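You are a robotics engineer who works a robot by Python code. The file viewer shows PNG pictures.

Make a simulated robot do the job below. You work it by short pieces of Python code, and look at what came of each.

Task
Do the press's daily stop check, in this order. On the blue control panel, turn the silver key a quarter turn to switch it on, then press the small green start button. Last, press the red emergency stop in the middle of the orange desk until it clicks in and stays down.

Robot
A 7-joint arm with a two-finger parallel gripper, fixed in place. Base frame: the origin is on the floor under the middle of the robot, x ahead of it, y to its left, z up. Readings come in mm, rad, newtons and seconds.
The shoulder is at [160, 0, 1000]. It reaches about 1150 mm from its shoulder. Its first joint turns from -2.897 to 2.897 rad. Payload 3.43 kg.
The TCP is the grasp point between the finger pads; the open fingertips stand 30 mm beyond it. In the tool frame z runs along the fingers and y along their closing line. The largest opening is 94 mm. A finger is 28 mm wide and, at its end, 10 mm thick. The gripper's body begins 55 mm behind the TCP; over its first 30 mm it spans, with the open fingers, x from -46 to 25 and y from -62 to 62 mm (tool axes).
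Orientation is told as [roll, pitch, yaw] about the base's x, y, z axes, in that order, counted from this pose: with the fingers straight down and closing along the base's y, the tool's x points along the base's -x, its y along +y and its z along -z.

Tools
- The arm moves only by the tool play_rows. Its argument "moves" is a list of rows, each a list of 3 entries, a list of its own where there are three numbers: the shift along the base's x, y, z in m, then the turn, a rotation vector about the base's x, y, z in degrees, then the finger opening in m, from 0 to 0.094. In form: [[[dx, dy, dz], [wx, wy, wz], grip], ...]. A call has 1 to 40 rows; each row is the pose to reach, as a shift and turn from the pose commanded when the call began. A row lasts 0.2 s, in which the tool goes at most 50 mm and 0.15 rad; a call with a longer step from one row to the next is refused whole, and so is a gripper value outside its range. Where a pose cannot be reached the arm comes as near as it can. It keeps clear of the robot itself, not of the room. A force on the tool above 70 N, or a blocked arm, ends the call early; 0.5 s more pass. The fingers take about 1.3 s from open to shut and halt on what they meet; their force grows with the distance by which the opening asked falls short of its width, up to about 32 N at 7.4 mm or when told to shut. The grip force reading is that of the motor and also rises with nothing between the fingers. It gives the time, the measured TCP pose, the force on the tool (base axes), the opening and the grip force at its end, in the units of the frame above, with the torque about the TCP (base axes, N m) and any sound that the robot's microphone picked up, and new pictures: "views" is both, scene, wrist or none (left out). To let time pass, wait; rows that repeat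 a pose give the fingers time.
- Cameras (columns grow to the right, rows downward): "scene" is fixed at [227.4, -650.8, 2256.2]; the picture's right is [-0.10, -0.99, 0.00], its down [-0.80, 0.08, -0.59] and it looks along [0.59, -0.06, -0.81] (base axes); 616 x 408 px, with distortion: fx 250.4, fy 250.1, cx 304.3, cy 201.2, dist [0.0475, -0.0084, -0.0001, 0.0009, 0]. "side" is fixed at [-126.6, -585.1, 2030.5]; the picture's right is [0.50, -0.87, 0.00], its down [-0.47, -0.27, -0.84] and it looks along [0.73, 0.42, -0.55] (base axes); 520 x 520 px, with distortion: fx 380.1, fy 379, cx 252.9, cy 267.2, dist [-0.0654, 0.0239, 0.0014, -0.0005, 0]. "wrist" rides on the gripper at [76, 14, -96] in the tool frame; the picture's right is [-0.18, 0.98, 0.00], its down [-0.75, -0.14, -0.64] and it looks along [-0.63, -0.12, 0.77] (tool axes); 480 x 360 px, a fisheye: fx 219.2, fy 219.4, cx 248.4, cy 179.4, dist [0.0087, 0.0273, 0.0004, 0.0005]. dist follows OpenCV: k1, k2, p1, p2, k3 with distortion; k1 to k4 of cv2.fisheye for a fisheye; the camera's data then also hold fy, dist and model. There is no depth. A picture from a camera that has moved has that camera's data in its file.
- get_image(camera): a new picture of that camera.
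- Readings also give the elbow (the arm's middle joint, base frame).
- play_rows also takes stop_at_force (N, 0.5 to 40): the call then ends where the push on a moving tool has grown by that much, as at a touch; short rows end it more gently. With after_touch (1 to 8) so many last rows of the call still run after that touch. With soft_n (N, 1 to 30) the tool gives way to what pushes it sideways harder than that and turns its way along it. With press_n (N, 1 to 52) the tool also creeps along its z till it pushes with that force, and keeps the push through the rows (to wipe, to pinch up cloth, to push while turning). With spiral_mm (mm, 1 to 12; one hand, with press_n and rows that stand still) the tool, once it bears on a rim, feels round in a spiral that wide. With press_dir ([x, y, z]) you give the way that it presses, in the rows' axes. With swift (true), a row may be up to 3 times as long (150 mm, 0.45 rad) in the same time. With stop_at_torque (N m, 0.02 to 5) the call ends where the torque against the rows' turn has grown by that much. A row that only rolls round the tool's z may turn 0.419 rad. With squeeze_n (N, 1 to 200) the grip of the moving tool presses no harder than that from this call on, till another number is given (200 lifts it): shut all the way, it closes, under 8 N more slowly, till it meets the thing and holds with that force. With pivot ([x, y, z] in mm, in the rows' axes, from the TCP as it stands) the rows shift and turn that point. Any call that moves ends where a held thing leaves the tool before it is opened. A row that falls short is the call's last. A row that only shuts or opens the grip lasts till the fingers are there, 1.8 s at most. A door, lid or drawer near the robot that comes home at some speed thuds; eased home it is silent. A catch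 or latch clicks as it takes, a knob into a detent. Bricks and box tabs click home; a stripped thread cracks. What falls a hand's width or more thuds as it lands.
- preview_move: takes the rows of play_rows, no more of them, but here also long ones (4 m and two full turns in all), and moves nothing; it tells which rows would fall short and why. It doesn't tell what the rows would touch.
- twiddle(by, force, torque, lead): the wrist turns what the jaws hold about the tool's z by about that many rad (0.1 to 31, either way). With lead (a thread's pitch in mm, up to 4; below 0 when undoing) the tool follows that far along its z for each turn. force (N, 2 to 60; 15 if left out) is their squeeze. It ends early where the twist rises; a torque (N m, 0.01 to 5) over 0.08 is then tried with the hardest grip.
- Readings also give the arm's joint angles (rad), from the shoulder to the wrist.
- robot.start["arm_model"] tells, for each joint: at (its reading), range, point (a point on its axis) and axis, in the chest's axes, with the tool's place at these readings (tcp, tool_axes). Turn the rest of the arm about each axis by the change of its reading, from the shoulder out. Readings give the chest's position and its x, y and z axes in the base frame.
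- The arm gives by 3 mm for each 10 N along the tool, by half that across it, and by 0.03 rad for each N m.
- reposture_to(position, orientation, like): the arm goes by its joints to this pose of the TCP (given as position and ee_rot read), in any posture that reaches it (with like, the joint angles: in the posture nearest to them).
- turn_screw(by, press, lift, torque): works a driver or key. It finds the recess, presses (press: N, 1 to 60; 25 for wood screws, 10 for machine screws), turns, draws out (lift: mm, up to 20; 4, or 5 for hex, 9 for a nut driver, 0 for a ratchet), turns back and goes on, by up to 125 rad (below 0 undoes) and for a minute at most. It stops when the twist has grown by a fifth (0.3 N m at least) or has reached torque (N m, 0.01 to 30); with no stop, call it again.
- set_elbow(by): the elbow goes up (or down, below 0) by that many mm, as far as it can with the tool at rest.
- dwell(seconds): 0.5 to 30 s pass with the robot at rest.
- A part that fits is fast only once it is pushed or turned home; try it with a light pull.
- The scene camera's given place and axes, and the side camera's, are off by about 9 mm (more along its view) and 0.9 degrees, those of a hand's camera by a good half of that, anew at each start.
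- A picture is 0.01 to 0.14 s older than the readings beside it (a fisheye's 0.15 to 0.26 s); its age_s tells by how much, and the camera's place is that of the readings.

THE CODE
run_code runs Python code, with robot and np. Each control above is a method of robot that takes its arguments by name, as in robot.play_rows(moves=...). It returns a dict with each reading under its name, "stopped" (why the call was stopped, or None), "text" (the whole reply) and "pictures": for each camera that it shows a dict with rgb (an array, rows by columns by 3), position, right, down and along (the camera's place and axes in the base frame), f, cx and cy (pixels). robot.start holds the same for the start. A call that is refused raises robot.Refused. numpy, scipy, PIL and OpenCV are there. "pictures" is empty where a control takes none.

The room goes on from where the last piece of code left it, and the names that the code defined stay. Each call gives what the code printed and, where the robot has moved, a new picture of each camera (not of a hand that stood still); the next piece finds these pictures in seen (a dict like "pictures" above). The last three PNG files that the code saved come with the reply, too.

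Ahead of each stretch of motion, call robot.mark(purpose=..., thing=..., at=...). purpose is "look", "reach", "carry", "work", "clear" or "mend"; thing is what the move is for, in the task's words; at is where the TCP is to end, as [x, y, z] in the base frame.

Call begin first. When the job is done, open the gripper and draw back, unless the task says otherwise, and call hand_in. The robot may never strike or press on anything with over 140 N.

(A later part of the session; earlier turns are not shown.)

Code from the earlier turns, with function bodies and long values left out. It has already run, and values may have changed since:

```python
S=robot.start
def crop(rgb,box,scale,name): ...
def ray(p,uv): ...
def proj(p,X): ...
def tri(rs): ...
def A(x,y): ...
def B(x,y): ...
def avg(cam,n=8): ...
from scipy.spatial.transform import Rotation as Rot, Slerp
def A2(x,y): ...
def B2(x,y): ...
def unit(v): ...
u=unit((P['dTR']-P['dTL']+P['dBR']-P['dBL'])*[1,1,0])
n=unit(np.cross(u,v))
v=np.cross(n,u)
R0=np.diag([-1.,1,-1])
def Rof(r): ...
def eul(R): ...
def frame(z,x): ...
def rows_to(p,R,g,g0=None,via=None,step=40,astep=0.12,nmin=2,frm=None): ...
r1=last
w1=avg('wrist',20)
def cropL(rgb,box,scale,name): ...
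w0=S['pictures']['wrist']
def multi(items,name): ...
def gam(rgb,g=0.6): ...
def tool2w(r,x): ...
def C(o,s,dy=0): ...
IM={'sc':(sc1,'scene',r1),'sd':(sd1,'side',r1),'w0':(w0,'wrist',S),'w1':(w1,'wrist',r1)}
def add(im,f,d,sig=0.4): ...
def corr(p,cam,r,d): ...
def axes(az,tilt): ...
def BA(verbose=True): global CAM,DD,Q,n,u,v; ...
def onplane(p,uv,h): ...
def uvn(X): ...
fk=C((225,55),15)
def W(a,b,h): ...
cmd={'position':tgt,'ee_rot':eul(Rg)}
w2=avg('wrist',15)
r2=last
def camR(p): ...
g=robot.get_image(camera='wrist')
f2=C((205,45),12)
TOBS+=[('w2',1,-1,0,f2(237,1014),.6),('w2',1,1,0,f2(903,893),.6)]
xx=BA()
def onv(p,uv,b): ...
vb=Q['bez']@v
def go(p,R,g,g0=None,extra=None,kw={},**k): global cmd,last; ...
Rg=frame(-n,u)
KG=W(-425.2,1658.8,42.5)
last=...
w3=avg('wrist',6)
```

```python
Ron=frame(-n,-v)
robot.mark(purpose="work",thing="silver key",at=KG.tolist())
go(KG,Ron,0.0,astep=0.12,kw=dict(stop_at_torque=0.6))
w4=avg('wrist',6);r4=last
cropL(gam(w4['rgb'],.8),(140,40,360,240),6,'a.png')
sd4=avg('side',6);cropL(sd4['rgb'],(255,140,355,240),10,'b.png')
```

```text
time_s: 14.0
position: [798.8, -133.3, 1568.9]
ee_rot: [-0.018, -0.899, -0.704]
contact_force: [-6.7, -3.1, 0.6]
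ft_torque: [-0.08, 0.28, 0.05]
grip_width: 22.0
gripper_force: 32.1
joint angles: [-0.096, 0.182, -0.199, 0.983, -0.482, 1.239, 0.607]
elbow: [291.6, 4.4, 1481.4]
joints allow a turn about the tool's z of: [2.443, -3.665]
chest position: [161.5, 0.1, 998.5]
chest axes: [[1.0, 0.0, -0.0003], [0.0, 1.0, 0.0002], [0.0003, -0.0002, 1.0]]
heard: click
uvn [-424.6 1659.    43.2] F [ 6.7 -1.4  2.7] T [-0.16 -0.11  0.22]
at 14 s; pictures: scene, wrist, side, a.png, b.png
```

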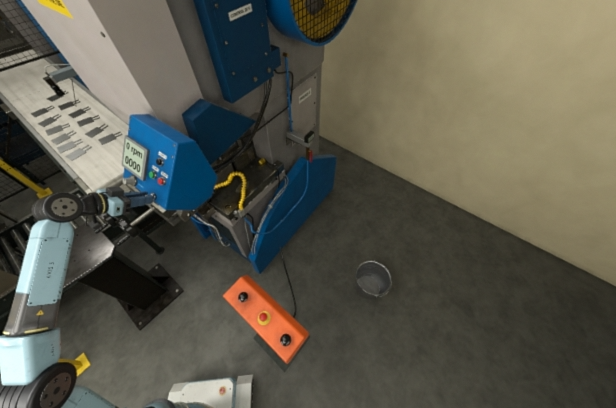

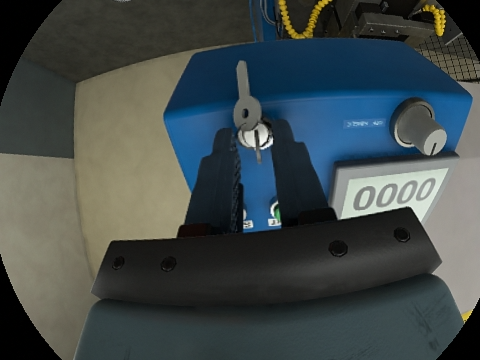

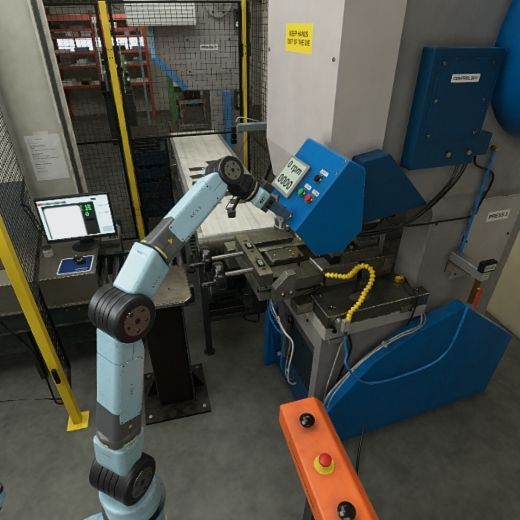

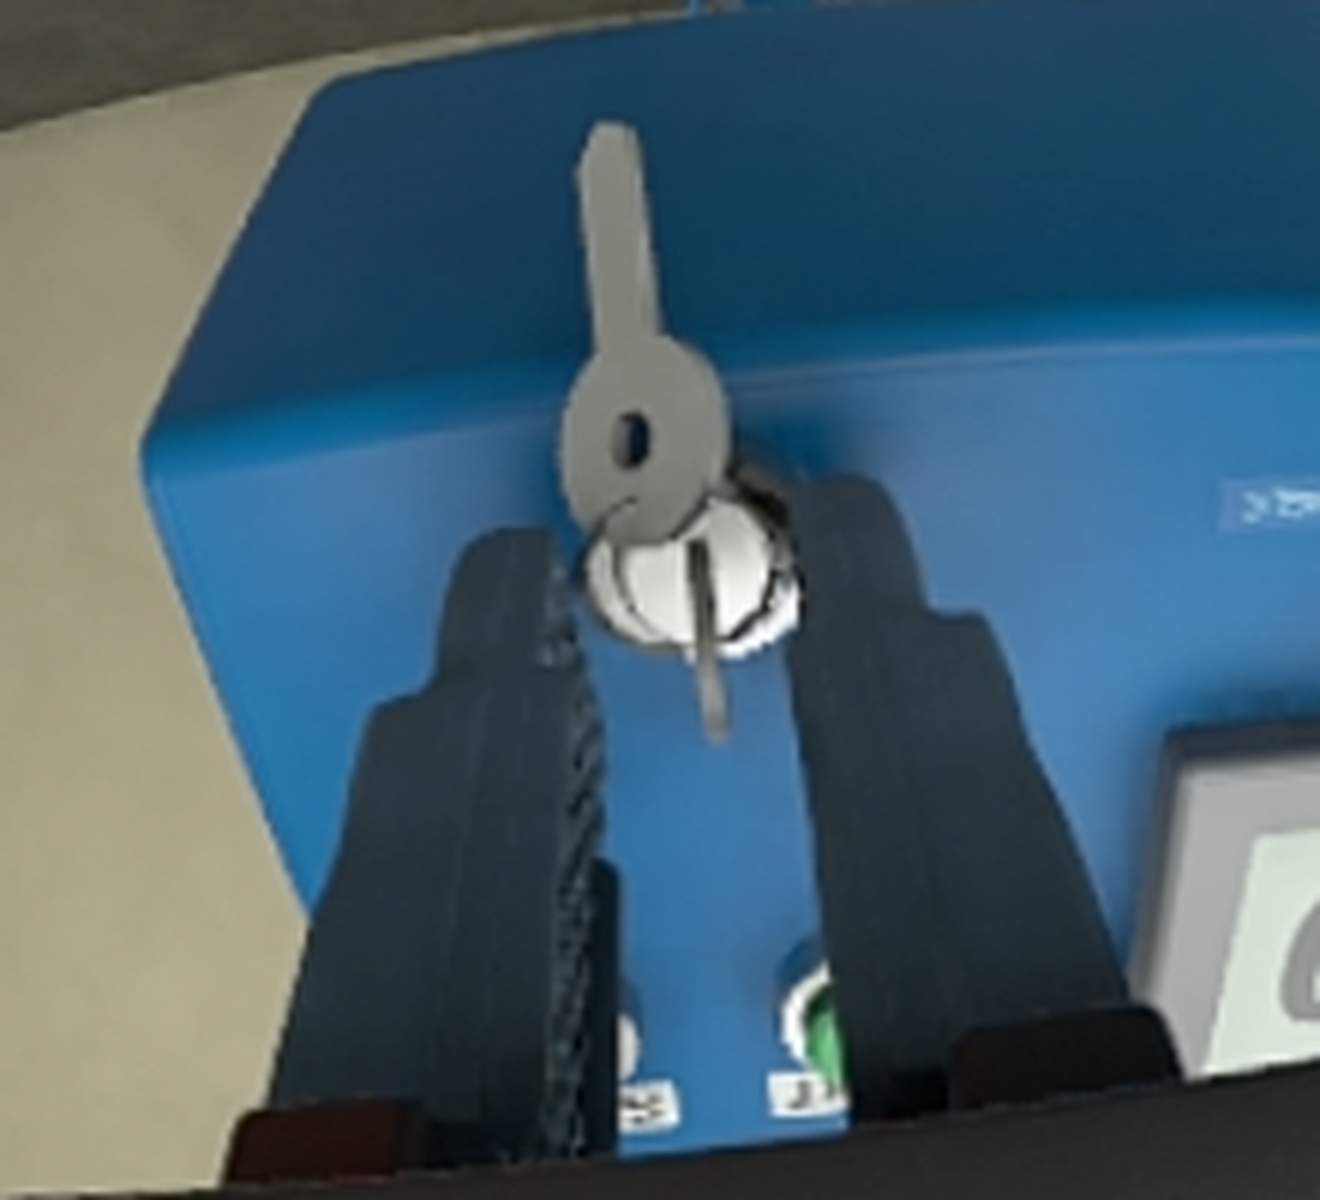

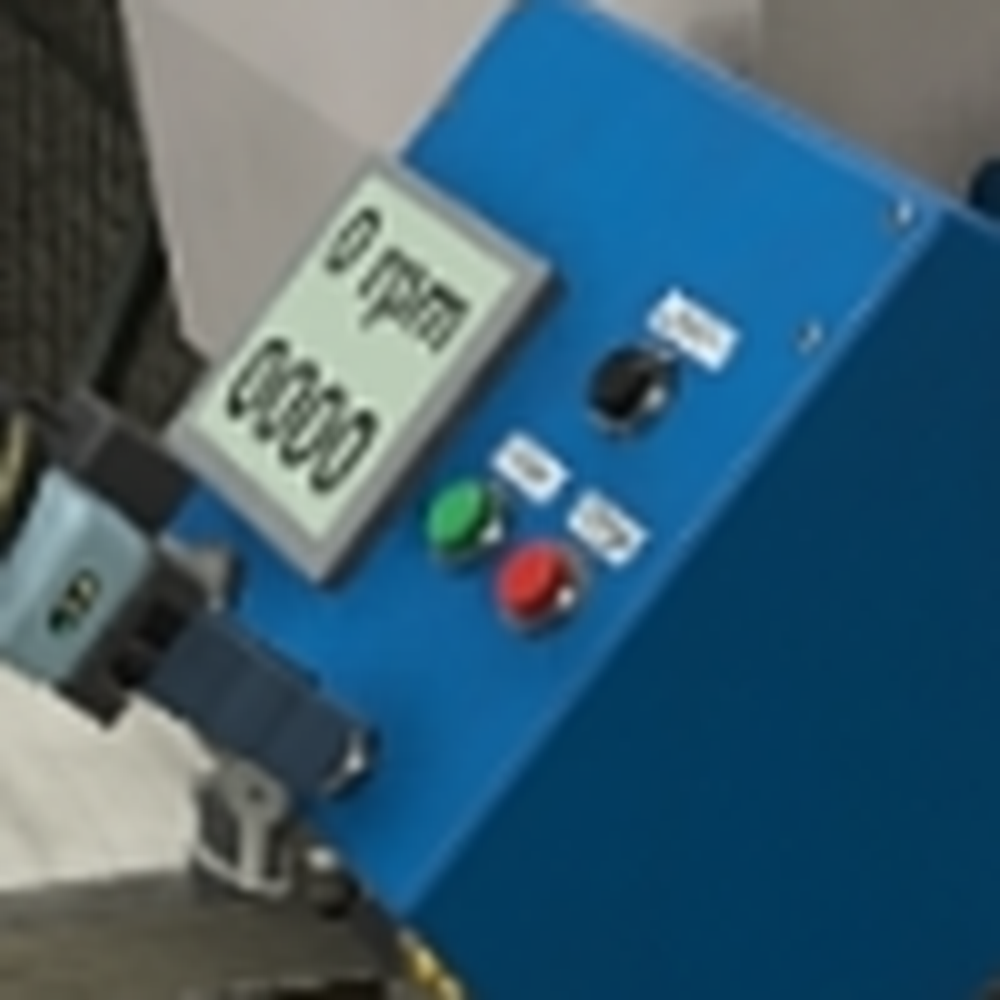

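```python
def path(pts,kw={}):
    global cmd,last
    p0=np.array(cmd['position']);Ra=Rof(cmd)
    rows=[[((np.array(p)-p0)/1000).tolist(),np.degrees(Rot.from_matrix(R@Ra.T).as_rotvec()).round(6).tolist(),float(g)] for p,R,g in pts]
    last=robot.play_rows(moves=rows,**kw);print(last['text'])
    cmd={'position':np.array(pts[-1][0],float),'ee_rot':eul(pts[-1][1])} if not last['stopped'] else {'position':np.array(last['position']),'ee_rot':last['ee_rot']}
    F=np.array(last['contact_force']);print('uvn',uvn(np.array(last['position'])),'F',np.round([F@u,F@v,F@n],1))
robot.mark(purpose="clear",thing="silver key",at=W(-425.2,1658.8,74).tolist())
path([(KG,Ron,0.034)]+[(W(-425.2,1658.8,h),Ron,0.034) for h in(50,63,74)])
GB=W(-442,1736.2,58)
robot.mark(purpose="reach",thing="green start button",at=GB.tolist())
path([(W(-427,1667,79),Ron,0.024),(W(-431,1686,80),Ron,0.01),(W(-436,1708,77),Ron,0),(W(-440,1726,70),Ron,0),(W(-441.6,1734,63),Ron,0),(GB,Ron,0)])
w5=avg('wrist',6);r5=last
cropL(gam(w5['rgb'],.8),(120,0,380,240),5,'a.png')
sd5=avg('side',6);cropL(sd5['rgb'],(255,140,355,240),10,'b.png')
sc5=avg('scene',6);cropL(sc5['rgb'],(110,120,200,220),10,'c.png')
```

```text
time_s: 16.4
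position: [782.2, -116.8, 1586.6]
ee_rot: [-0.012, -0.904, -0.709]
contact_force: [-0.5, 0.5, -0.3]
ft_torque: [0.01, 0.02, 0.01]
grip_width: 33.8
gripper_force: 0.2
joint angles: [-0.126, 0.164, -0.19, 0.96, -0.506, 1.286, 0.62]
elbow: [280.6, 6.5, 1484.8]
joints allow a turn about the tool's z of: [2.443, -3.665]
chest position: [161.8, 0.2, 998.4]
chest axes: [[1.0, 0.0, -0.0006], [0.0, 1.0, 0.0], [0.0006, 0.0, 1.0]]
uvn [-426.1 1658.5   72.5] F [-0.  -0.7  0.4]
time_s: 17.8
position: [828.4, -137.3, 1639.8]
ee_rot: [-0.01, -0.902, -0.711]
contact_force: [0.0, 0.1, -0.2]
ft_torque: [0.01, -0.02, 0.0]
grip_width: 0.1
gripper_force: 22.7
joint angles: [0.035, 0.546, -0.166, 0.159, -0.363, 1.637, 0.396]
elbow: [453.8, -15.9, 1402.9]
out of reach, approached as far as the arm can: row 5 (row 5: the arm is stretched; short by 4.0 mm and 0.0 rad)
joints allow a turn about the tool's z of: [2.618, -3.316]
chest position: [161.7, 0.2, 998.4]
chest axes: [[1.0, 0.0, -0.0006], [0.0, 1.0, 0.0], [0.0006, 0.0, 1.0]]
uvn [-441.1 1730.1   67.5] F [-0.1 -0.2 -0.1]
at 18 s; pictures: scene, wrist, side, a.png, b.png, c.png
```

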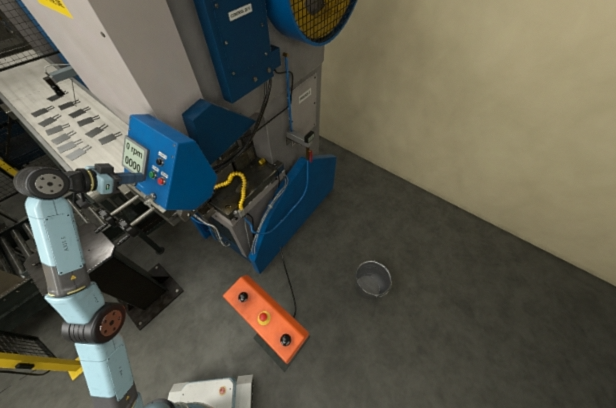

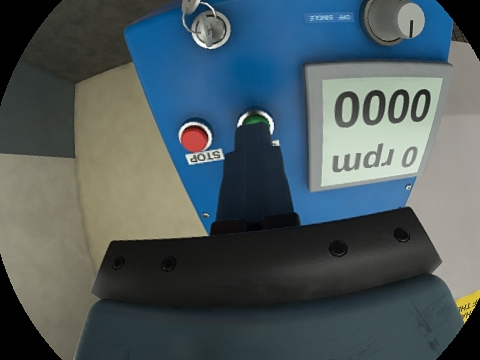

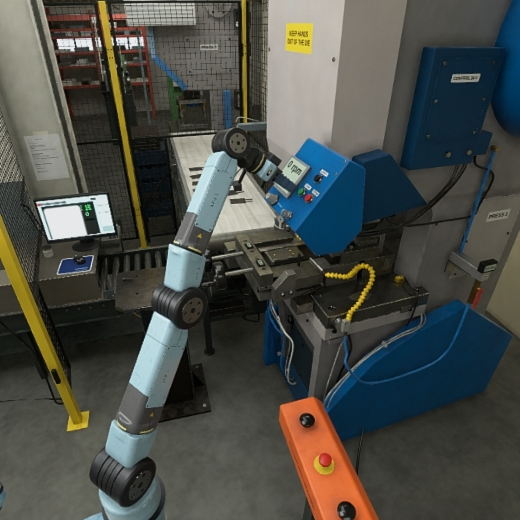

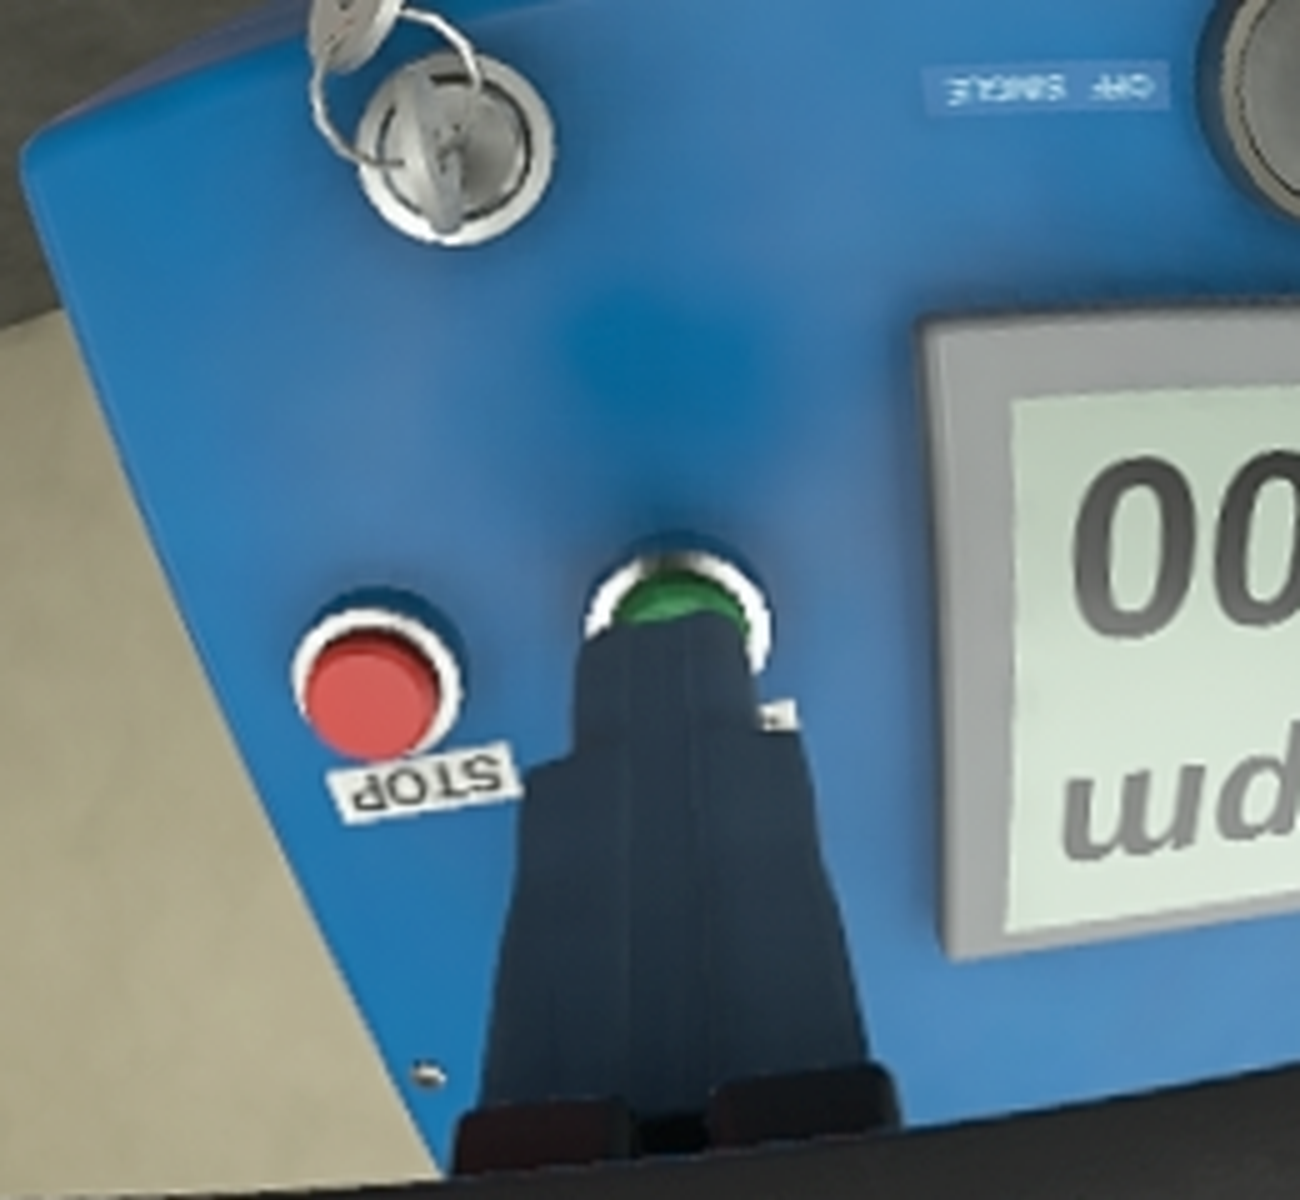

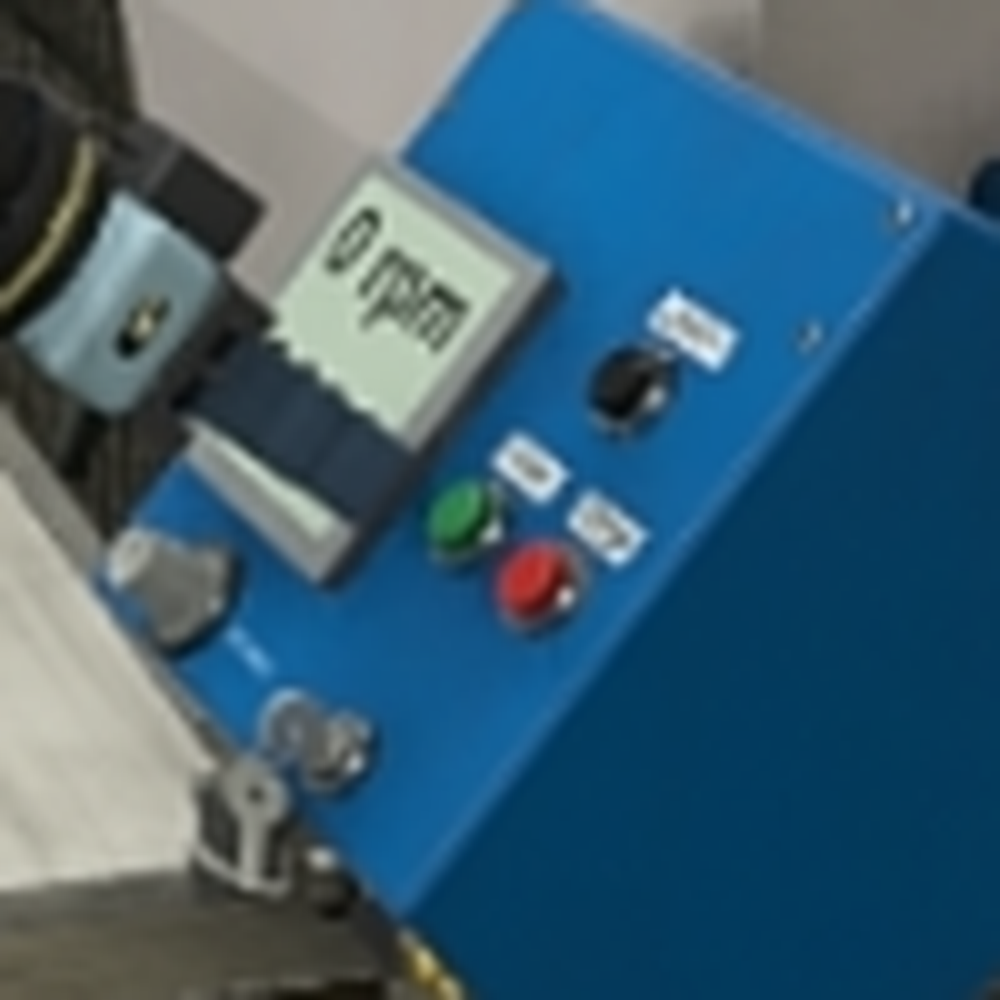

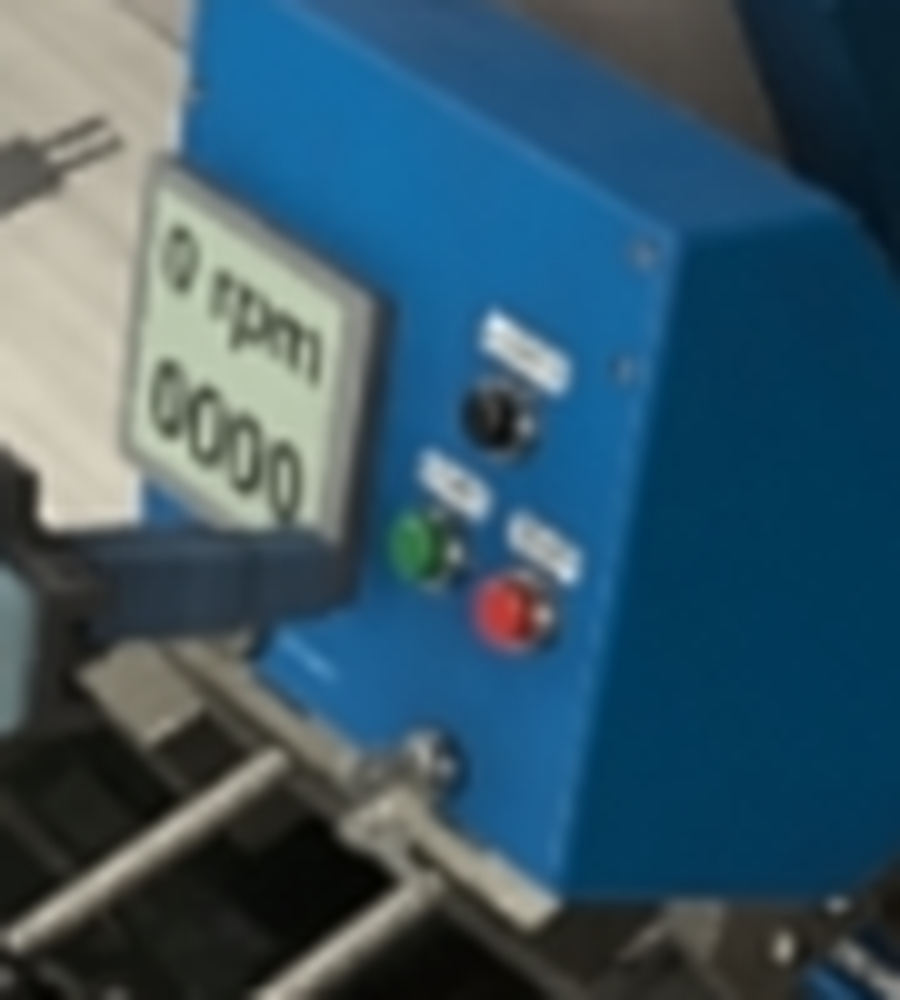

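```python
cmd={'position':np.array(last['position']),'ee_rot':eul(Ron)}
a=np.radians(9);zb=-n*np.cos(a)+v*np.sin(a);Rb=frame(zb,-v)
def tipat(h):return W(-442,1742,h)-30*zb
def prev(pts):
    p0=np.array(cmd['position']);Ra=Rof(cmd)
    return robot.preview_move(moves=[[((np.array(p)-p0)/1000).tolist(),np.degrees(Rot.from_matrix(R@Ra.T).as_rotvec()).tolist(),float(g)] for p,R,g in pts])['text']
t=prev([(tipat(24),Rb,0),(tipat(12),Rb,0),(tipat(0),Rb,0),(tipat(40),Rb,0)]);print(t)
if 'every row' in t:
    robot.mark(purpose="reach",thing="green start button",at=tipat(24).tolist())
    go(tipat(24),Rb,0,astep=0.05)
    print('tip',uvn(tool2w(last,[0,0,30])),'err',np.array(last['position'])-tipat(24))
    w6=avg('wrist',6);r6=last
    cropL(gam(w6['rgb'],.8),(120,0,380,240),5,'a.png')
    sd5=avg('side',6);cropL(sd5['rgb'],(255,140,355,240),10,'b.png')
    sc5=avg('scene',6);cropL(sc5['rgb'],(110,120,200,220),10,'c.png')
```

```text
every row is in reach
time_s: 19.1
position: [843.9, -147.2, 1635.1]
ee_rot: [-0.002, -1.058, -0.72]
contact_force: [-0.6, 0.2, 0.4]
ft_torque: [0.03, 0.01, 0.01]
grip_width: 0.1
gripper_force: 22.8
joint angles: [-0.054, 0.337, -0.216, 0.651, -0.476, 1.244, 0.532]
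elbow: [364.8, 0.0, 1456.7]
joints allow a turn about the tool's z of: [2.618, -3.491]
chest position: [161.9, 0.2, 998.4]
chest axes: [[1.0, 0.0, -0.0007], [0.0, 1.0, 0.0], [0.0007, 0.0, 1.0]]
uvn [-443.8 1737.7   50.4] F [ 0.2 -0.   0.7] T [-0.03  0.02 -0.01]
tip [-443.7 1742.3   20.7] err [ 3.30209762 -0.50591167 -1.71793864]
at 19 s; pictures: scene, wrist, side, a.png, b.png, c.png
```

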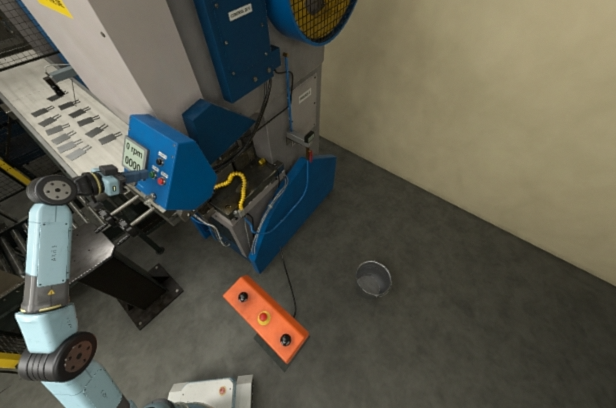

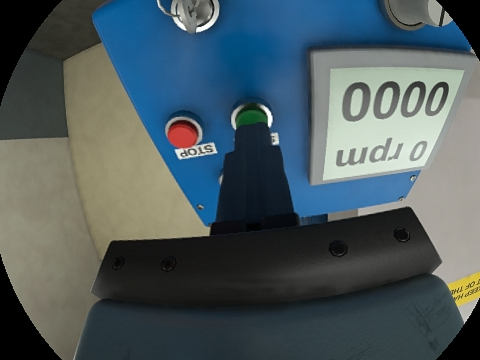

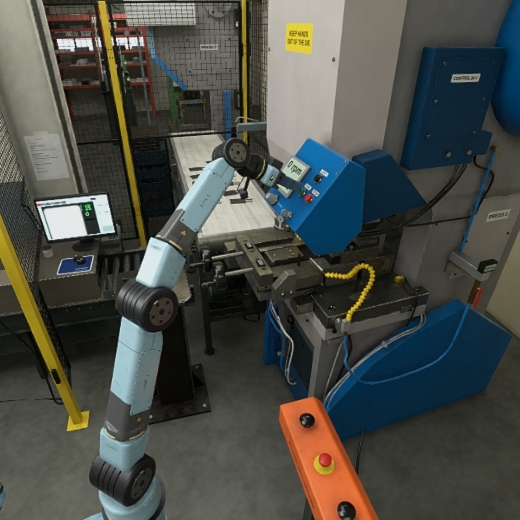

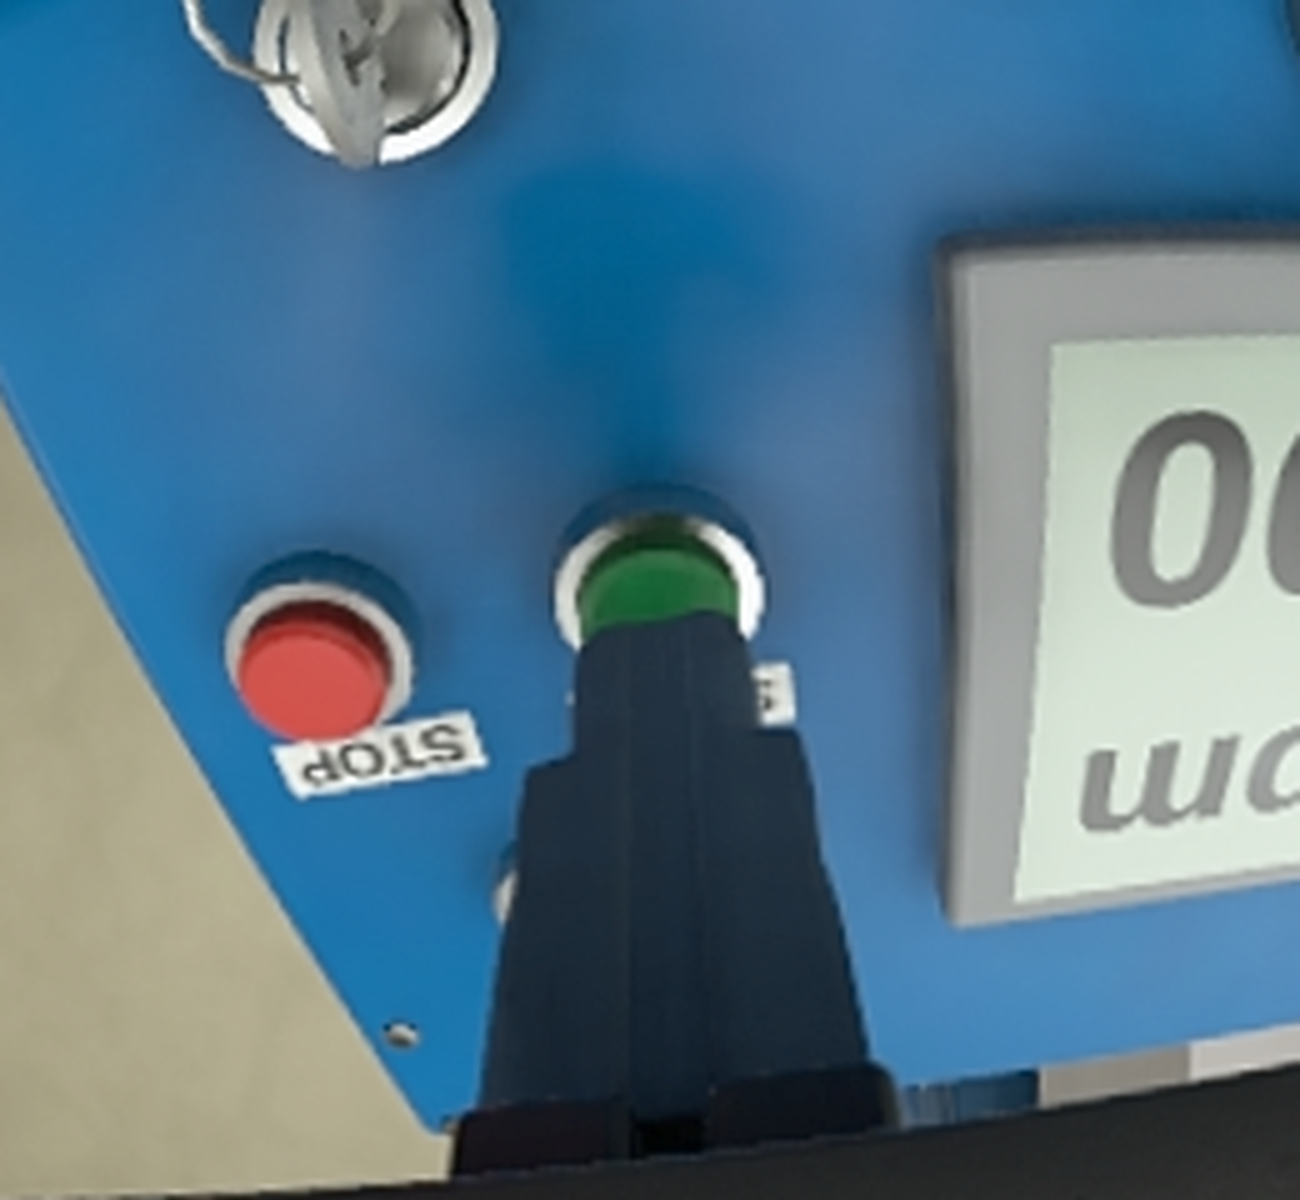

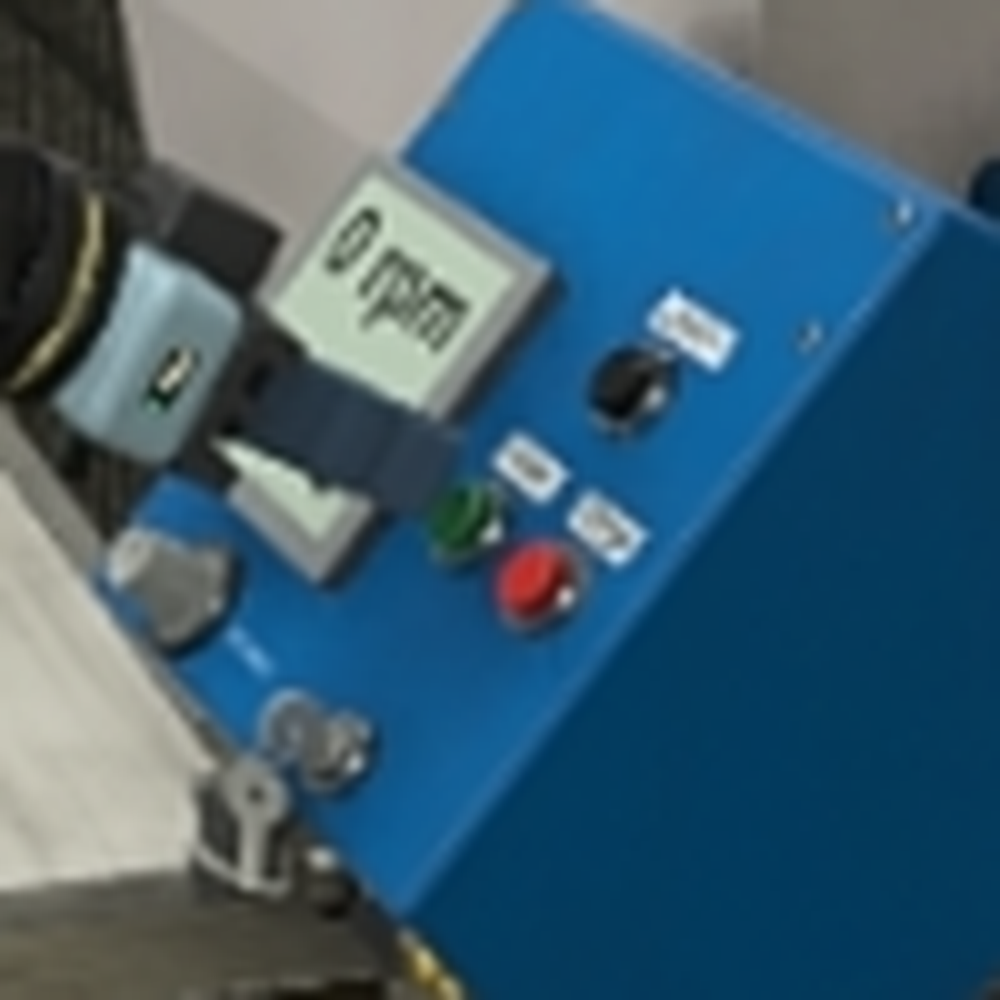

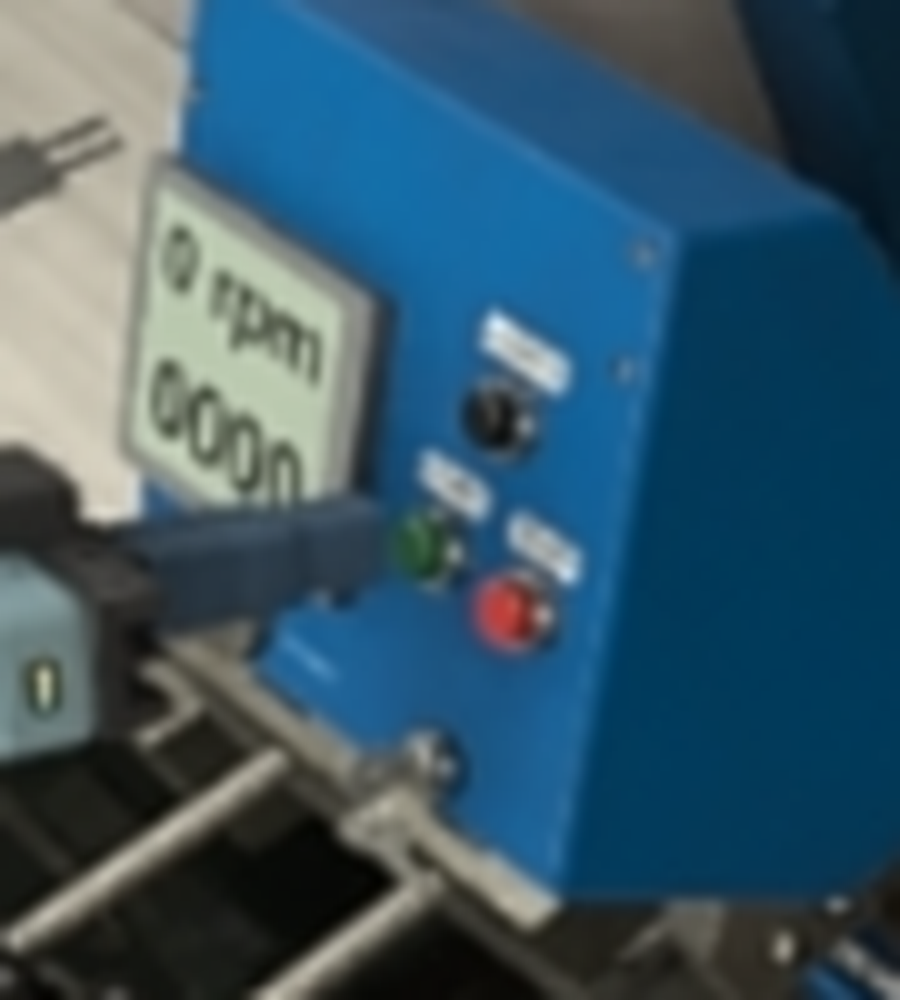

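```python
cmd={'position':np.array(last['position']),'ee_rot':eul(Rb)}
p0=cmd['position'].copy()
robot.mark(purpose="work",thing="green start button",at=(p0-12*n+u).tolist())
path([(p0-d*n+u*min(1,d/5),Rb,0) for d in(3,6,8,10,12,14,16,18,20)],kw=dict(stop_at_force=12))
print('tip',uvn(tool2w(last,[0,0,30])),uvn(tool2w(last,[13,0,30])))
w7=avg('wrist',3);r7=last
cropL(gam(w7['rgb'],.8),(160,0,480,240),4,'a.png')
sd5=avg('side',3);cropL(sd5['rgb'],(255,140,355,240),10,'b.png')
```

```text
time_s: 21.3
position: [850.1, -155.7, 1626.3]
ee_rot: [0.004, -1.061, -0.721]
contact_force: [-2.5, 4.1, 7.2]
ft_torque: [0.02, -0.05, 0.01]
grip_width: 0.1
gripper_force: 22.3
joint angles: [-0.04, 0.344, -0.216, 0.667, -0.466, 1.216, 0.534]
elbow: [368.6, -1.5, 1453.1]
joints allow a turn about the tool's z of: [2.618, -3.491]
chest position: [161.3, 0.4, 998.5]
chest axes: [[1.0, 0.0, -0.0001], [0.0, 1.0, -0.0003], [0.0001, 0.0003, 1.0]]
heard: click
uvn [-441.5 1737.1   36.8] F [-1.4  2.8  8.1]
tip [-441.5 1741.9    7.2] [-441.5 1729.     5.2]
at 22 s; pictures: scene, wrist, side, a.png, b.png
```

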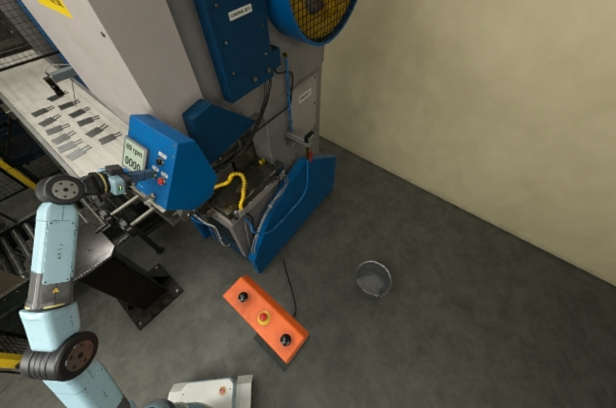

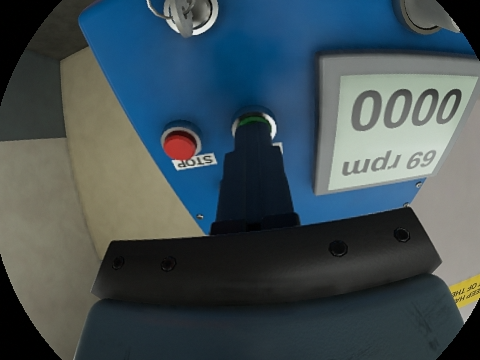

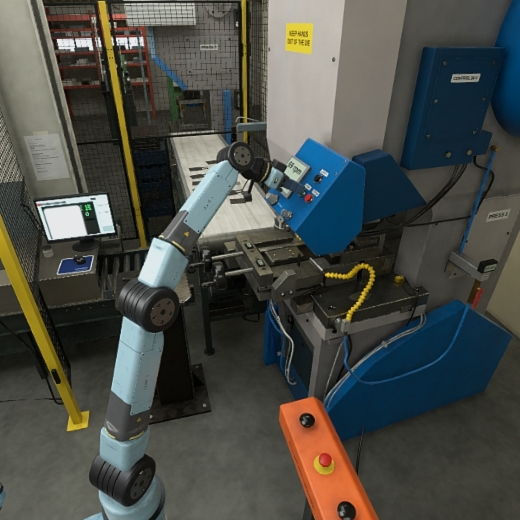

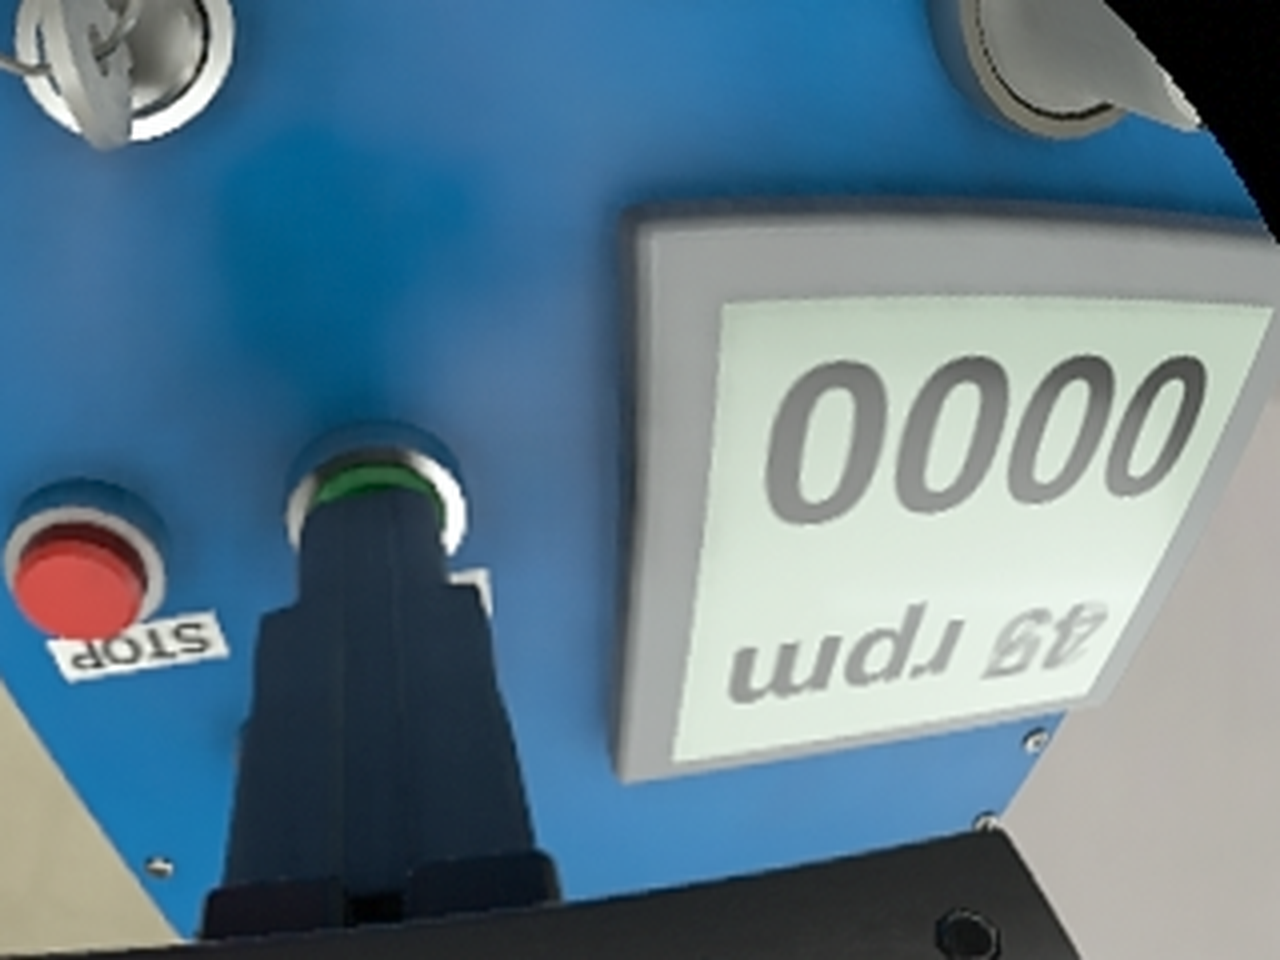

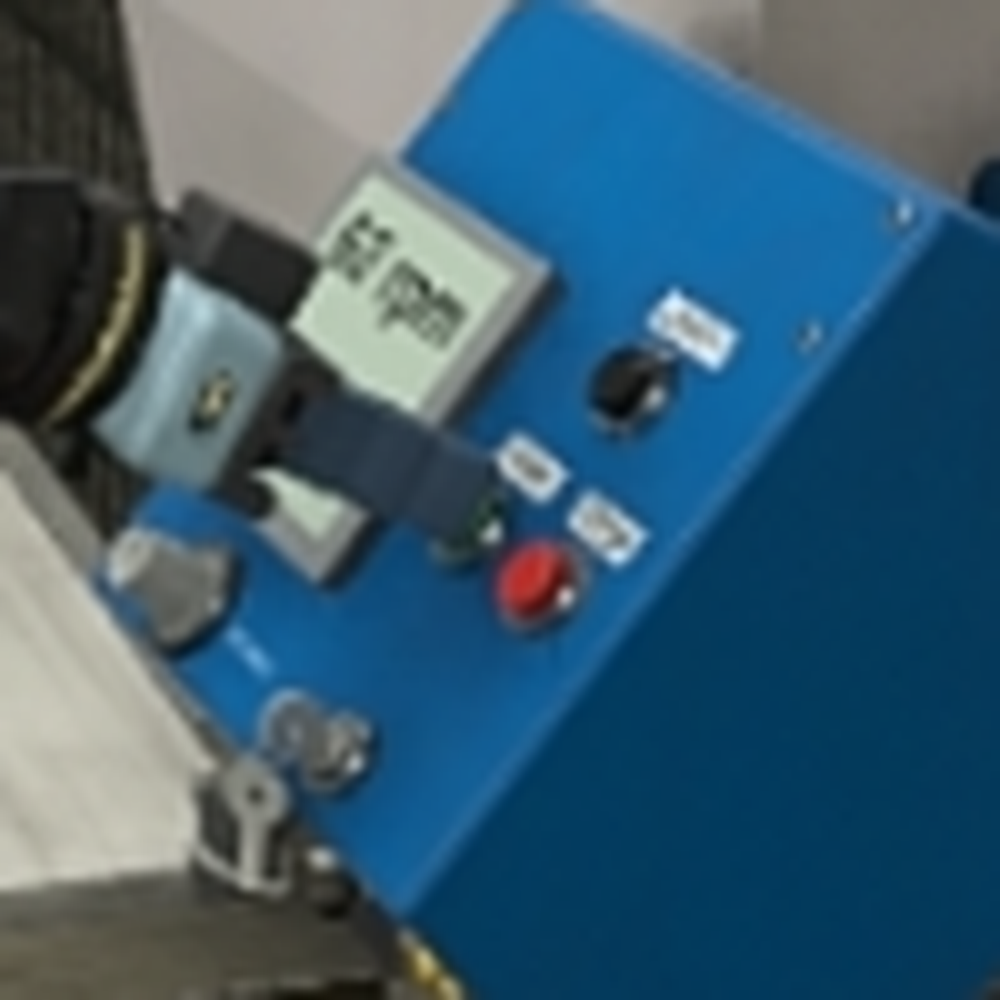

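```python
Re=Rot.from_euler('z',-0.78).as_matrix()@R0
P0=cmd['position'];P1=P0+n*130-v*25+np.array([-60,0,0]);P2=np.array([500,-330,1620.]);P3=np.array([522,-459,1045.])
P1b=np.array([560,-100,1600.]);P2=np.array([522,-450,1350.])
from math import comb
CP=[P0,P1,P1b,P2,P3]
t=np.linspace(0,1,400);cur=sum(comb(4,i)*((1-t)**(4-i)*t**i)[:,None]*CP[i] for i in range(5))
L=np.r_[0,np.cumsum(np.linalg.norm(np.diff(cur,axis=0),axis=1))]
N=27;sp=np.minimum(1,np.minimum(np.arange(1,N+1),np.arange(N,0,-1))/4);s=np.cumsum(sp)/sp.sum()
wv=Rot.from_matrix(Re@Rb.T).as_rotvec()
pts=[]
for si in s:
    p=np.array([np.interp(si*L[-1],L,cur[:,j]) for j in range(3)]);q=np.clip((si-.15)/.8,0,1);q=.5*q+.5*(3*q*q-2*q**3)
    R=Rot.from_rotvec(wv*q).as_matrix()@Rb;pts.append((p,R,0))
    def dist(X):
        c=uvn(X);lo=np.array([-625,1605,-250]);hi=np.array([-358,1885,33]);return round(np.linalg.norm(np.maximum(0,np.maximum(lo-c,c-hi))))
    print(p.round(),'tip',dist(p+R@[0,0,30]),'cam',dist(p+R@[95,14,-85]),'wristreach',round(np.linalg.norm(p-R[:,2]*205-[161,0,1000])))
print(L[-1],prev(pts))
```

```text
[ 847. -154. 1626.] tip 0 cam 75 wristreach 912
[ 831. -147. 1631.] tip 0 cam 92 wristreach 907
[ 806. -137. 1637.] tip 16 cam 115 wristreach 897
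[ 770. -128. 1640.] tip 44 cam 143 wristreach 879
[ 734. -126. 1635.] tip 64 cam 166 wristreach 856
[ 700. -132. 1623.] tip 73 cam 184 wristreach 834
[ 670. -144. 1605.] tip 78 cam 195 wristreach 812
[ 645. -161. 1583.] tip 85 cam 203 wristreach 791
[ 625. -181. 1559.] tip 100 cam 212 wristreach 772
[ 608. -202. 1534.] tip 122 cam 221 wristreach 756
[ 594. -223. 1508.] tip 149 cam 231 wristreach 741
[ 582. -246. 1481.] tip 178 cam 243 wristreach 729
[ 571. -268. 1453.] tip 208 cam 255 wristreach 718
[ 562. -290. 1425.] tip 237 cam 269 wristreach 709
[ 554. -311. 1396.] tip 265 cam 285 wristreach 701
[ 548. -332. 1366.] tip 293 cam 301 wristreach 695
[ 542. -353. 1336.] tip 320 cam 319 wristreach 689
[ 537. -372. 1304.] tip 346 cam 339 wristreach 684
[ 533. -390. 1273.] tip 371 cam 358 wristreach 679
[ 530. -407. 1240.] tip 396 cam 378 wristreach 675
[ 527. -422. 1206.] tip 420 cam 397 wristreach 671
[ 525. -435. 1172.] tip 444 cam 416 wristreach 666
[ 523. -445. 1136.] tip 467 cam 435 wristreach 660
[ 523. -453. 1100.] tip 490 cam 454 wristreach 654
[ 522. -457. 1073.] tip 507 cam 469 wristreach 645
[ 522. -459. 1054.] tip 519 cam 480 wristreach 639
[ 522. -459. 1045.] tip 525 cam 485 wristreach 635
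887.1656036246998 every row is in reach
at 24 s; pictures: scene, wrist, side
```

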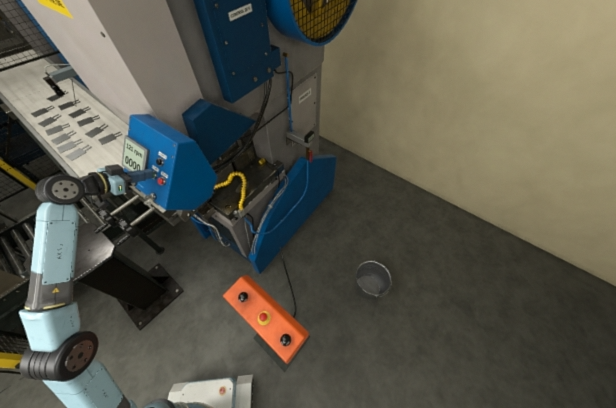

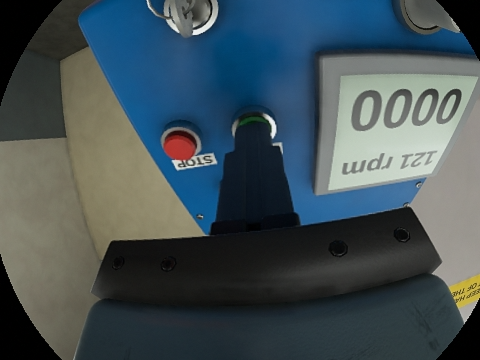

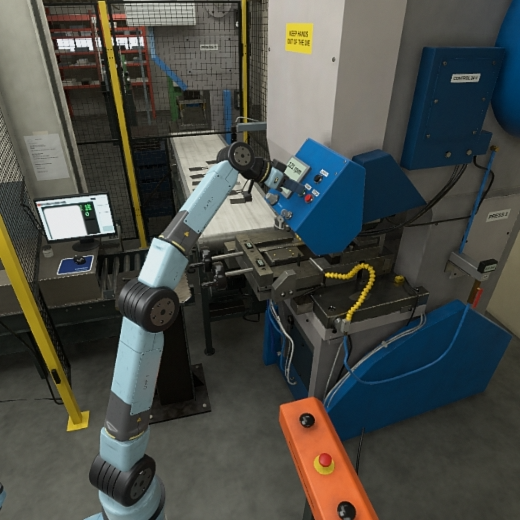

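```python
robot.mark(purpose="reach",thing="red emergency stop",at=P3.tolist())
path(pts)
w8=avg('wrist',5);r8=last;sd8=avg('side',4);sc8=avg('scene',4)
cropL(w8['rgb'],(100,0,400,200),5,'a.png')
cropL(sc8['rgb'],(210,265,320,375),8,'b.png')
cropL(sd8['rgb'],(265,390,395,520),7,'c.png')
```

```text
time_s: 29.6
position: [520.1, -460.3, 1045.4]
ee_rot: [0.001, 0.001, -0.775]
contact_force: [0.2, 0.8, 1.1]
ft_torque: [0.02, -0.02, -0.03]
grip_width: 0.1
gripper_force: 22.3
joint angles: [0.248, 0.415, -0.84, 1.854, 0.36, 1.031, -0.459]
elbow: [373.2, -87.9, 1443.6]
joints allow a turn about the tool's z of: [4.189, -2.793]
chest position: [161.8, 0.2, 998.4]
chest axes: [[1.0, 0.0, -0.0006], [0.0, 1.0, 0.0], [0.0006, 0.0, 1.0]]
uvn [   5.  1250.9 -284.7] F [-0.7  0.6  1. ]
at 30 s; pictures: scene, wrist, side, a.png, b.png, c.png
```

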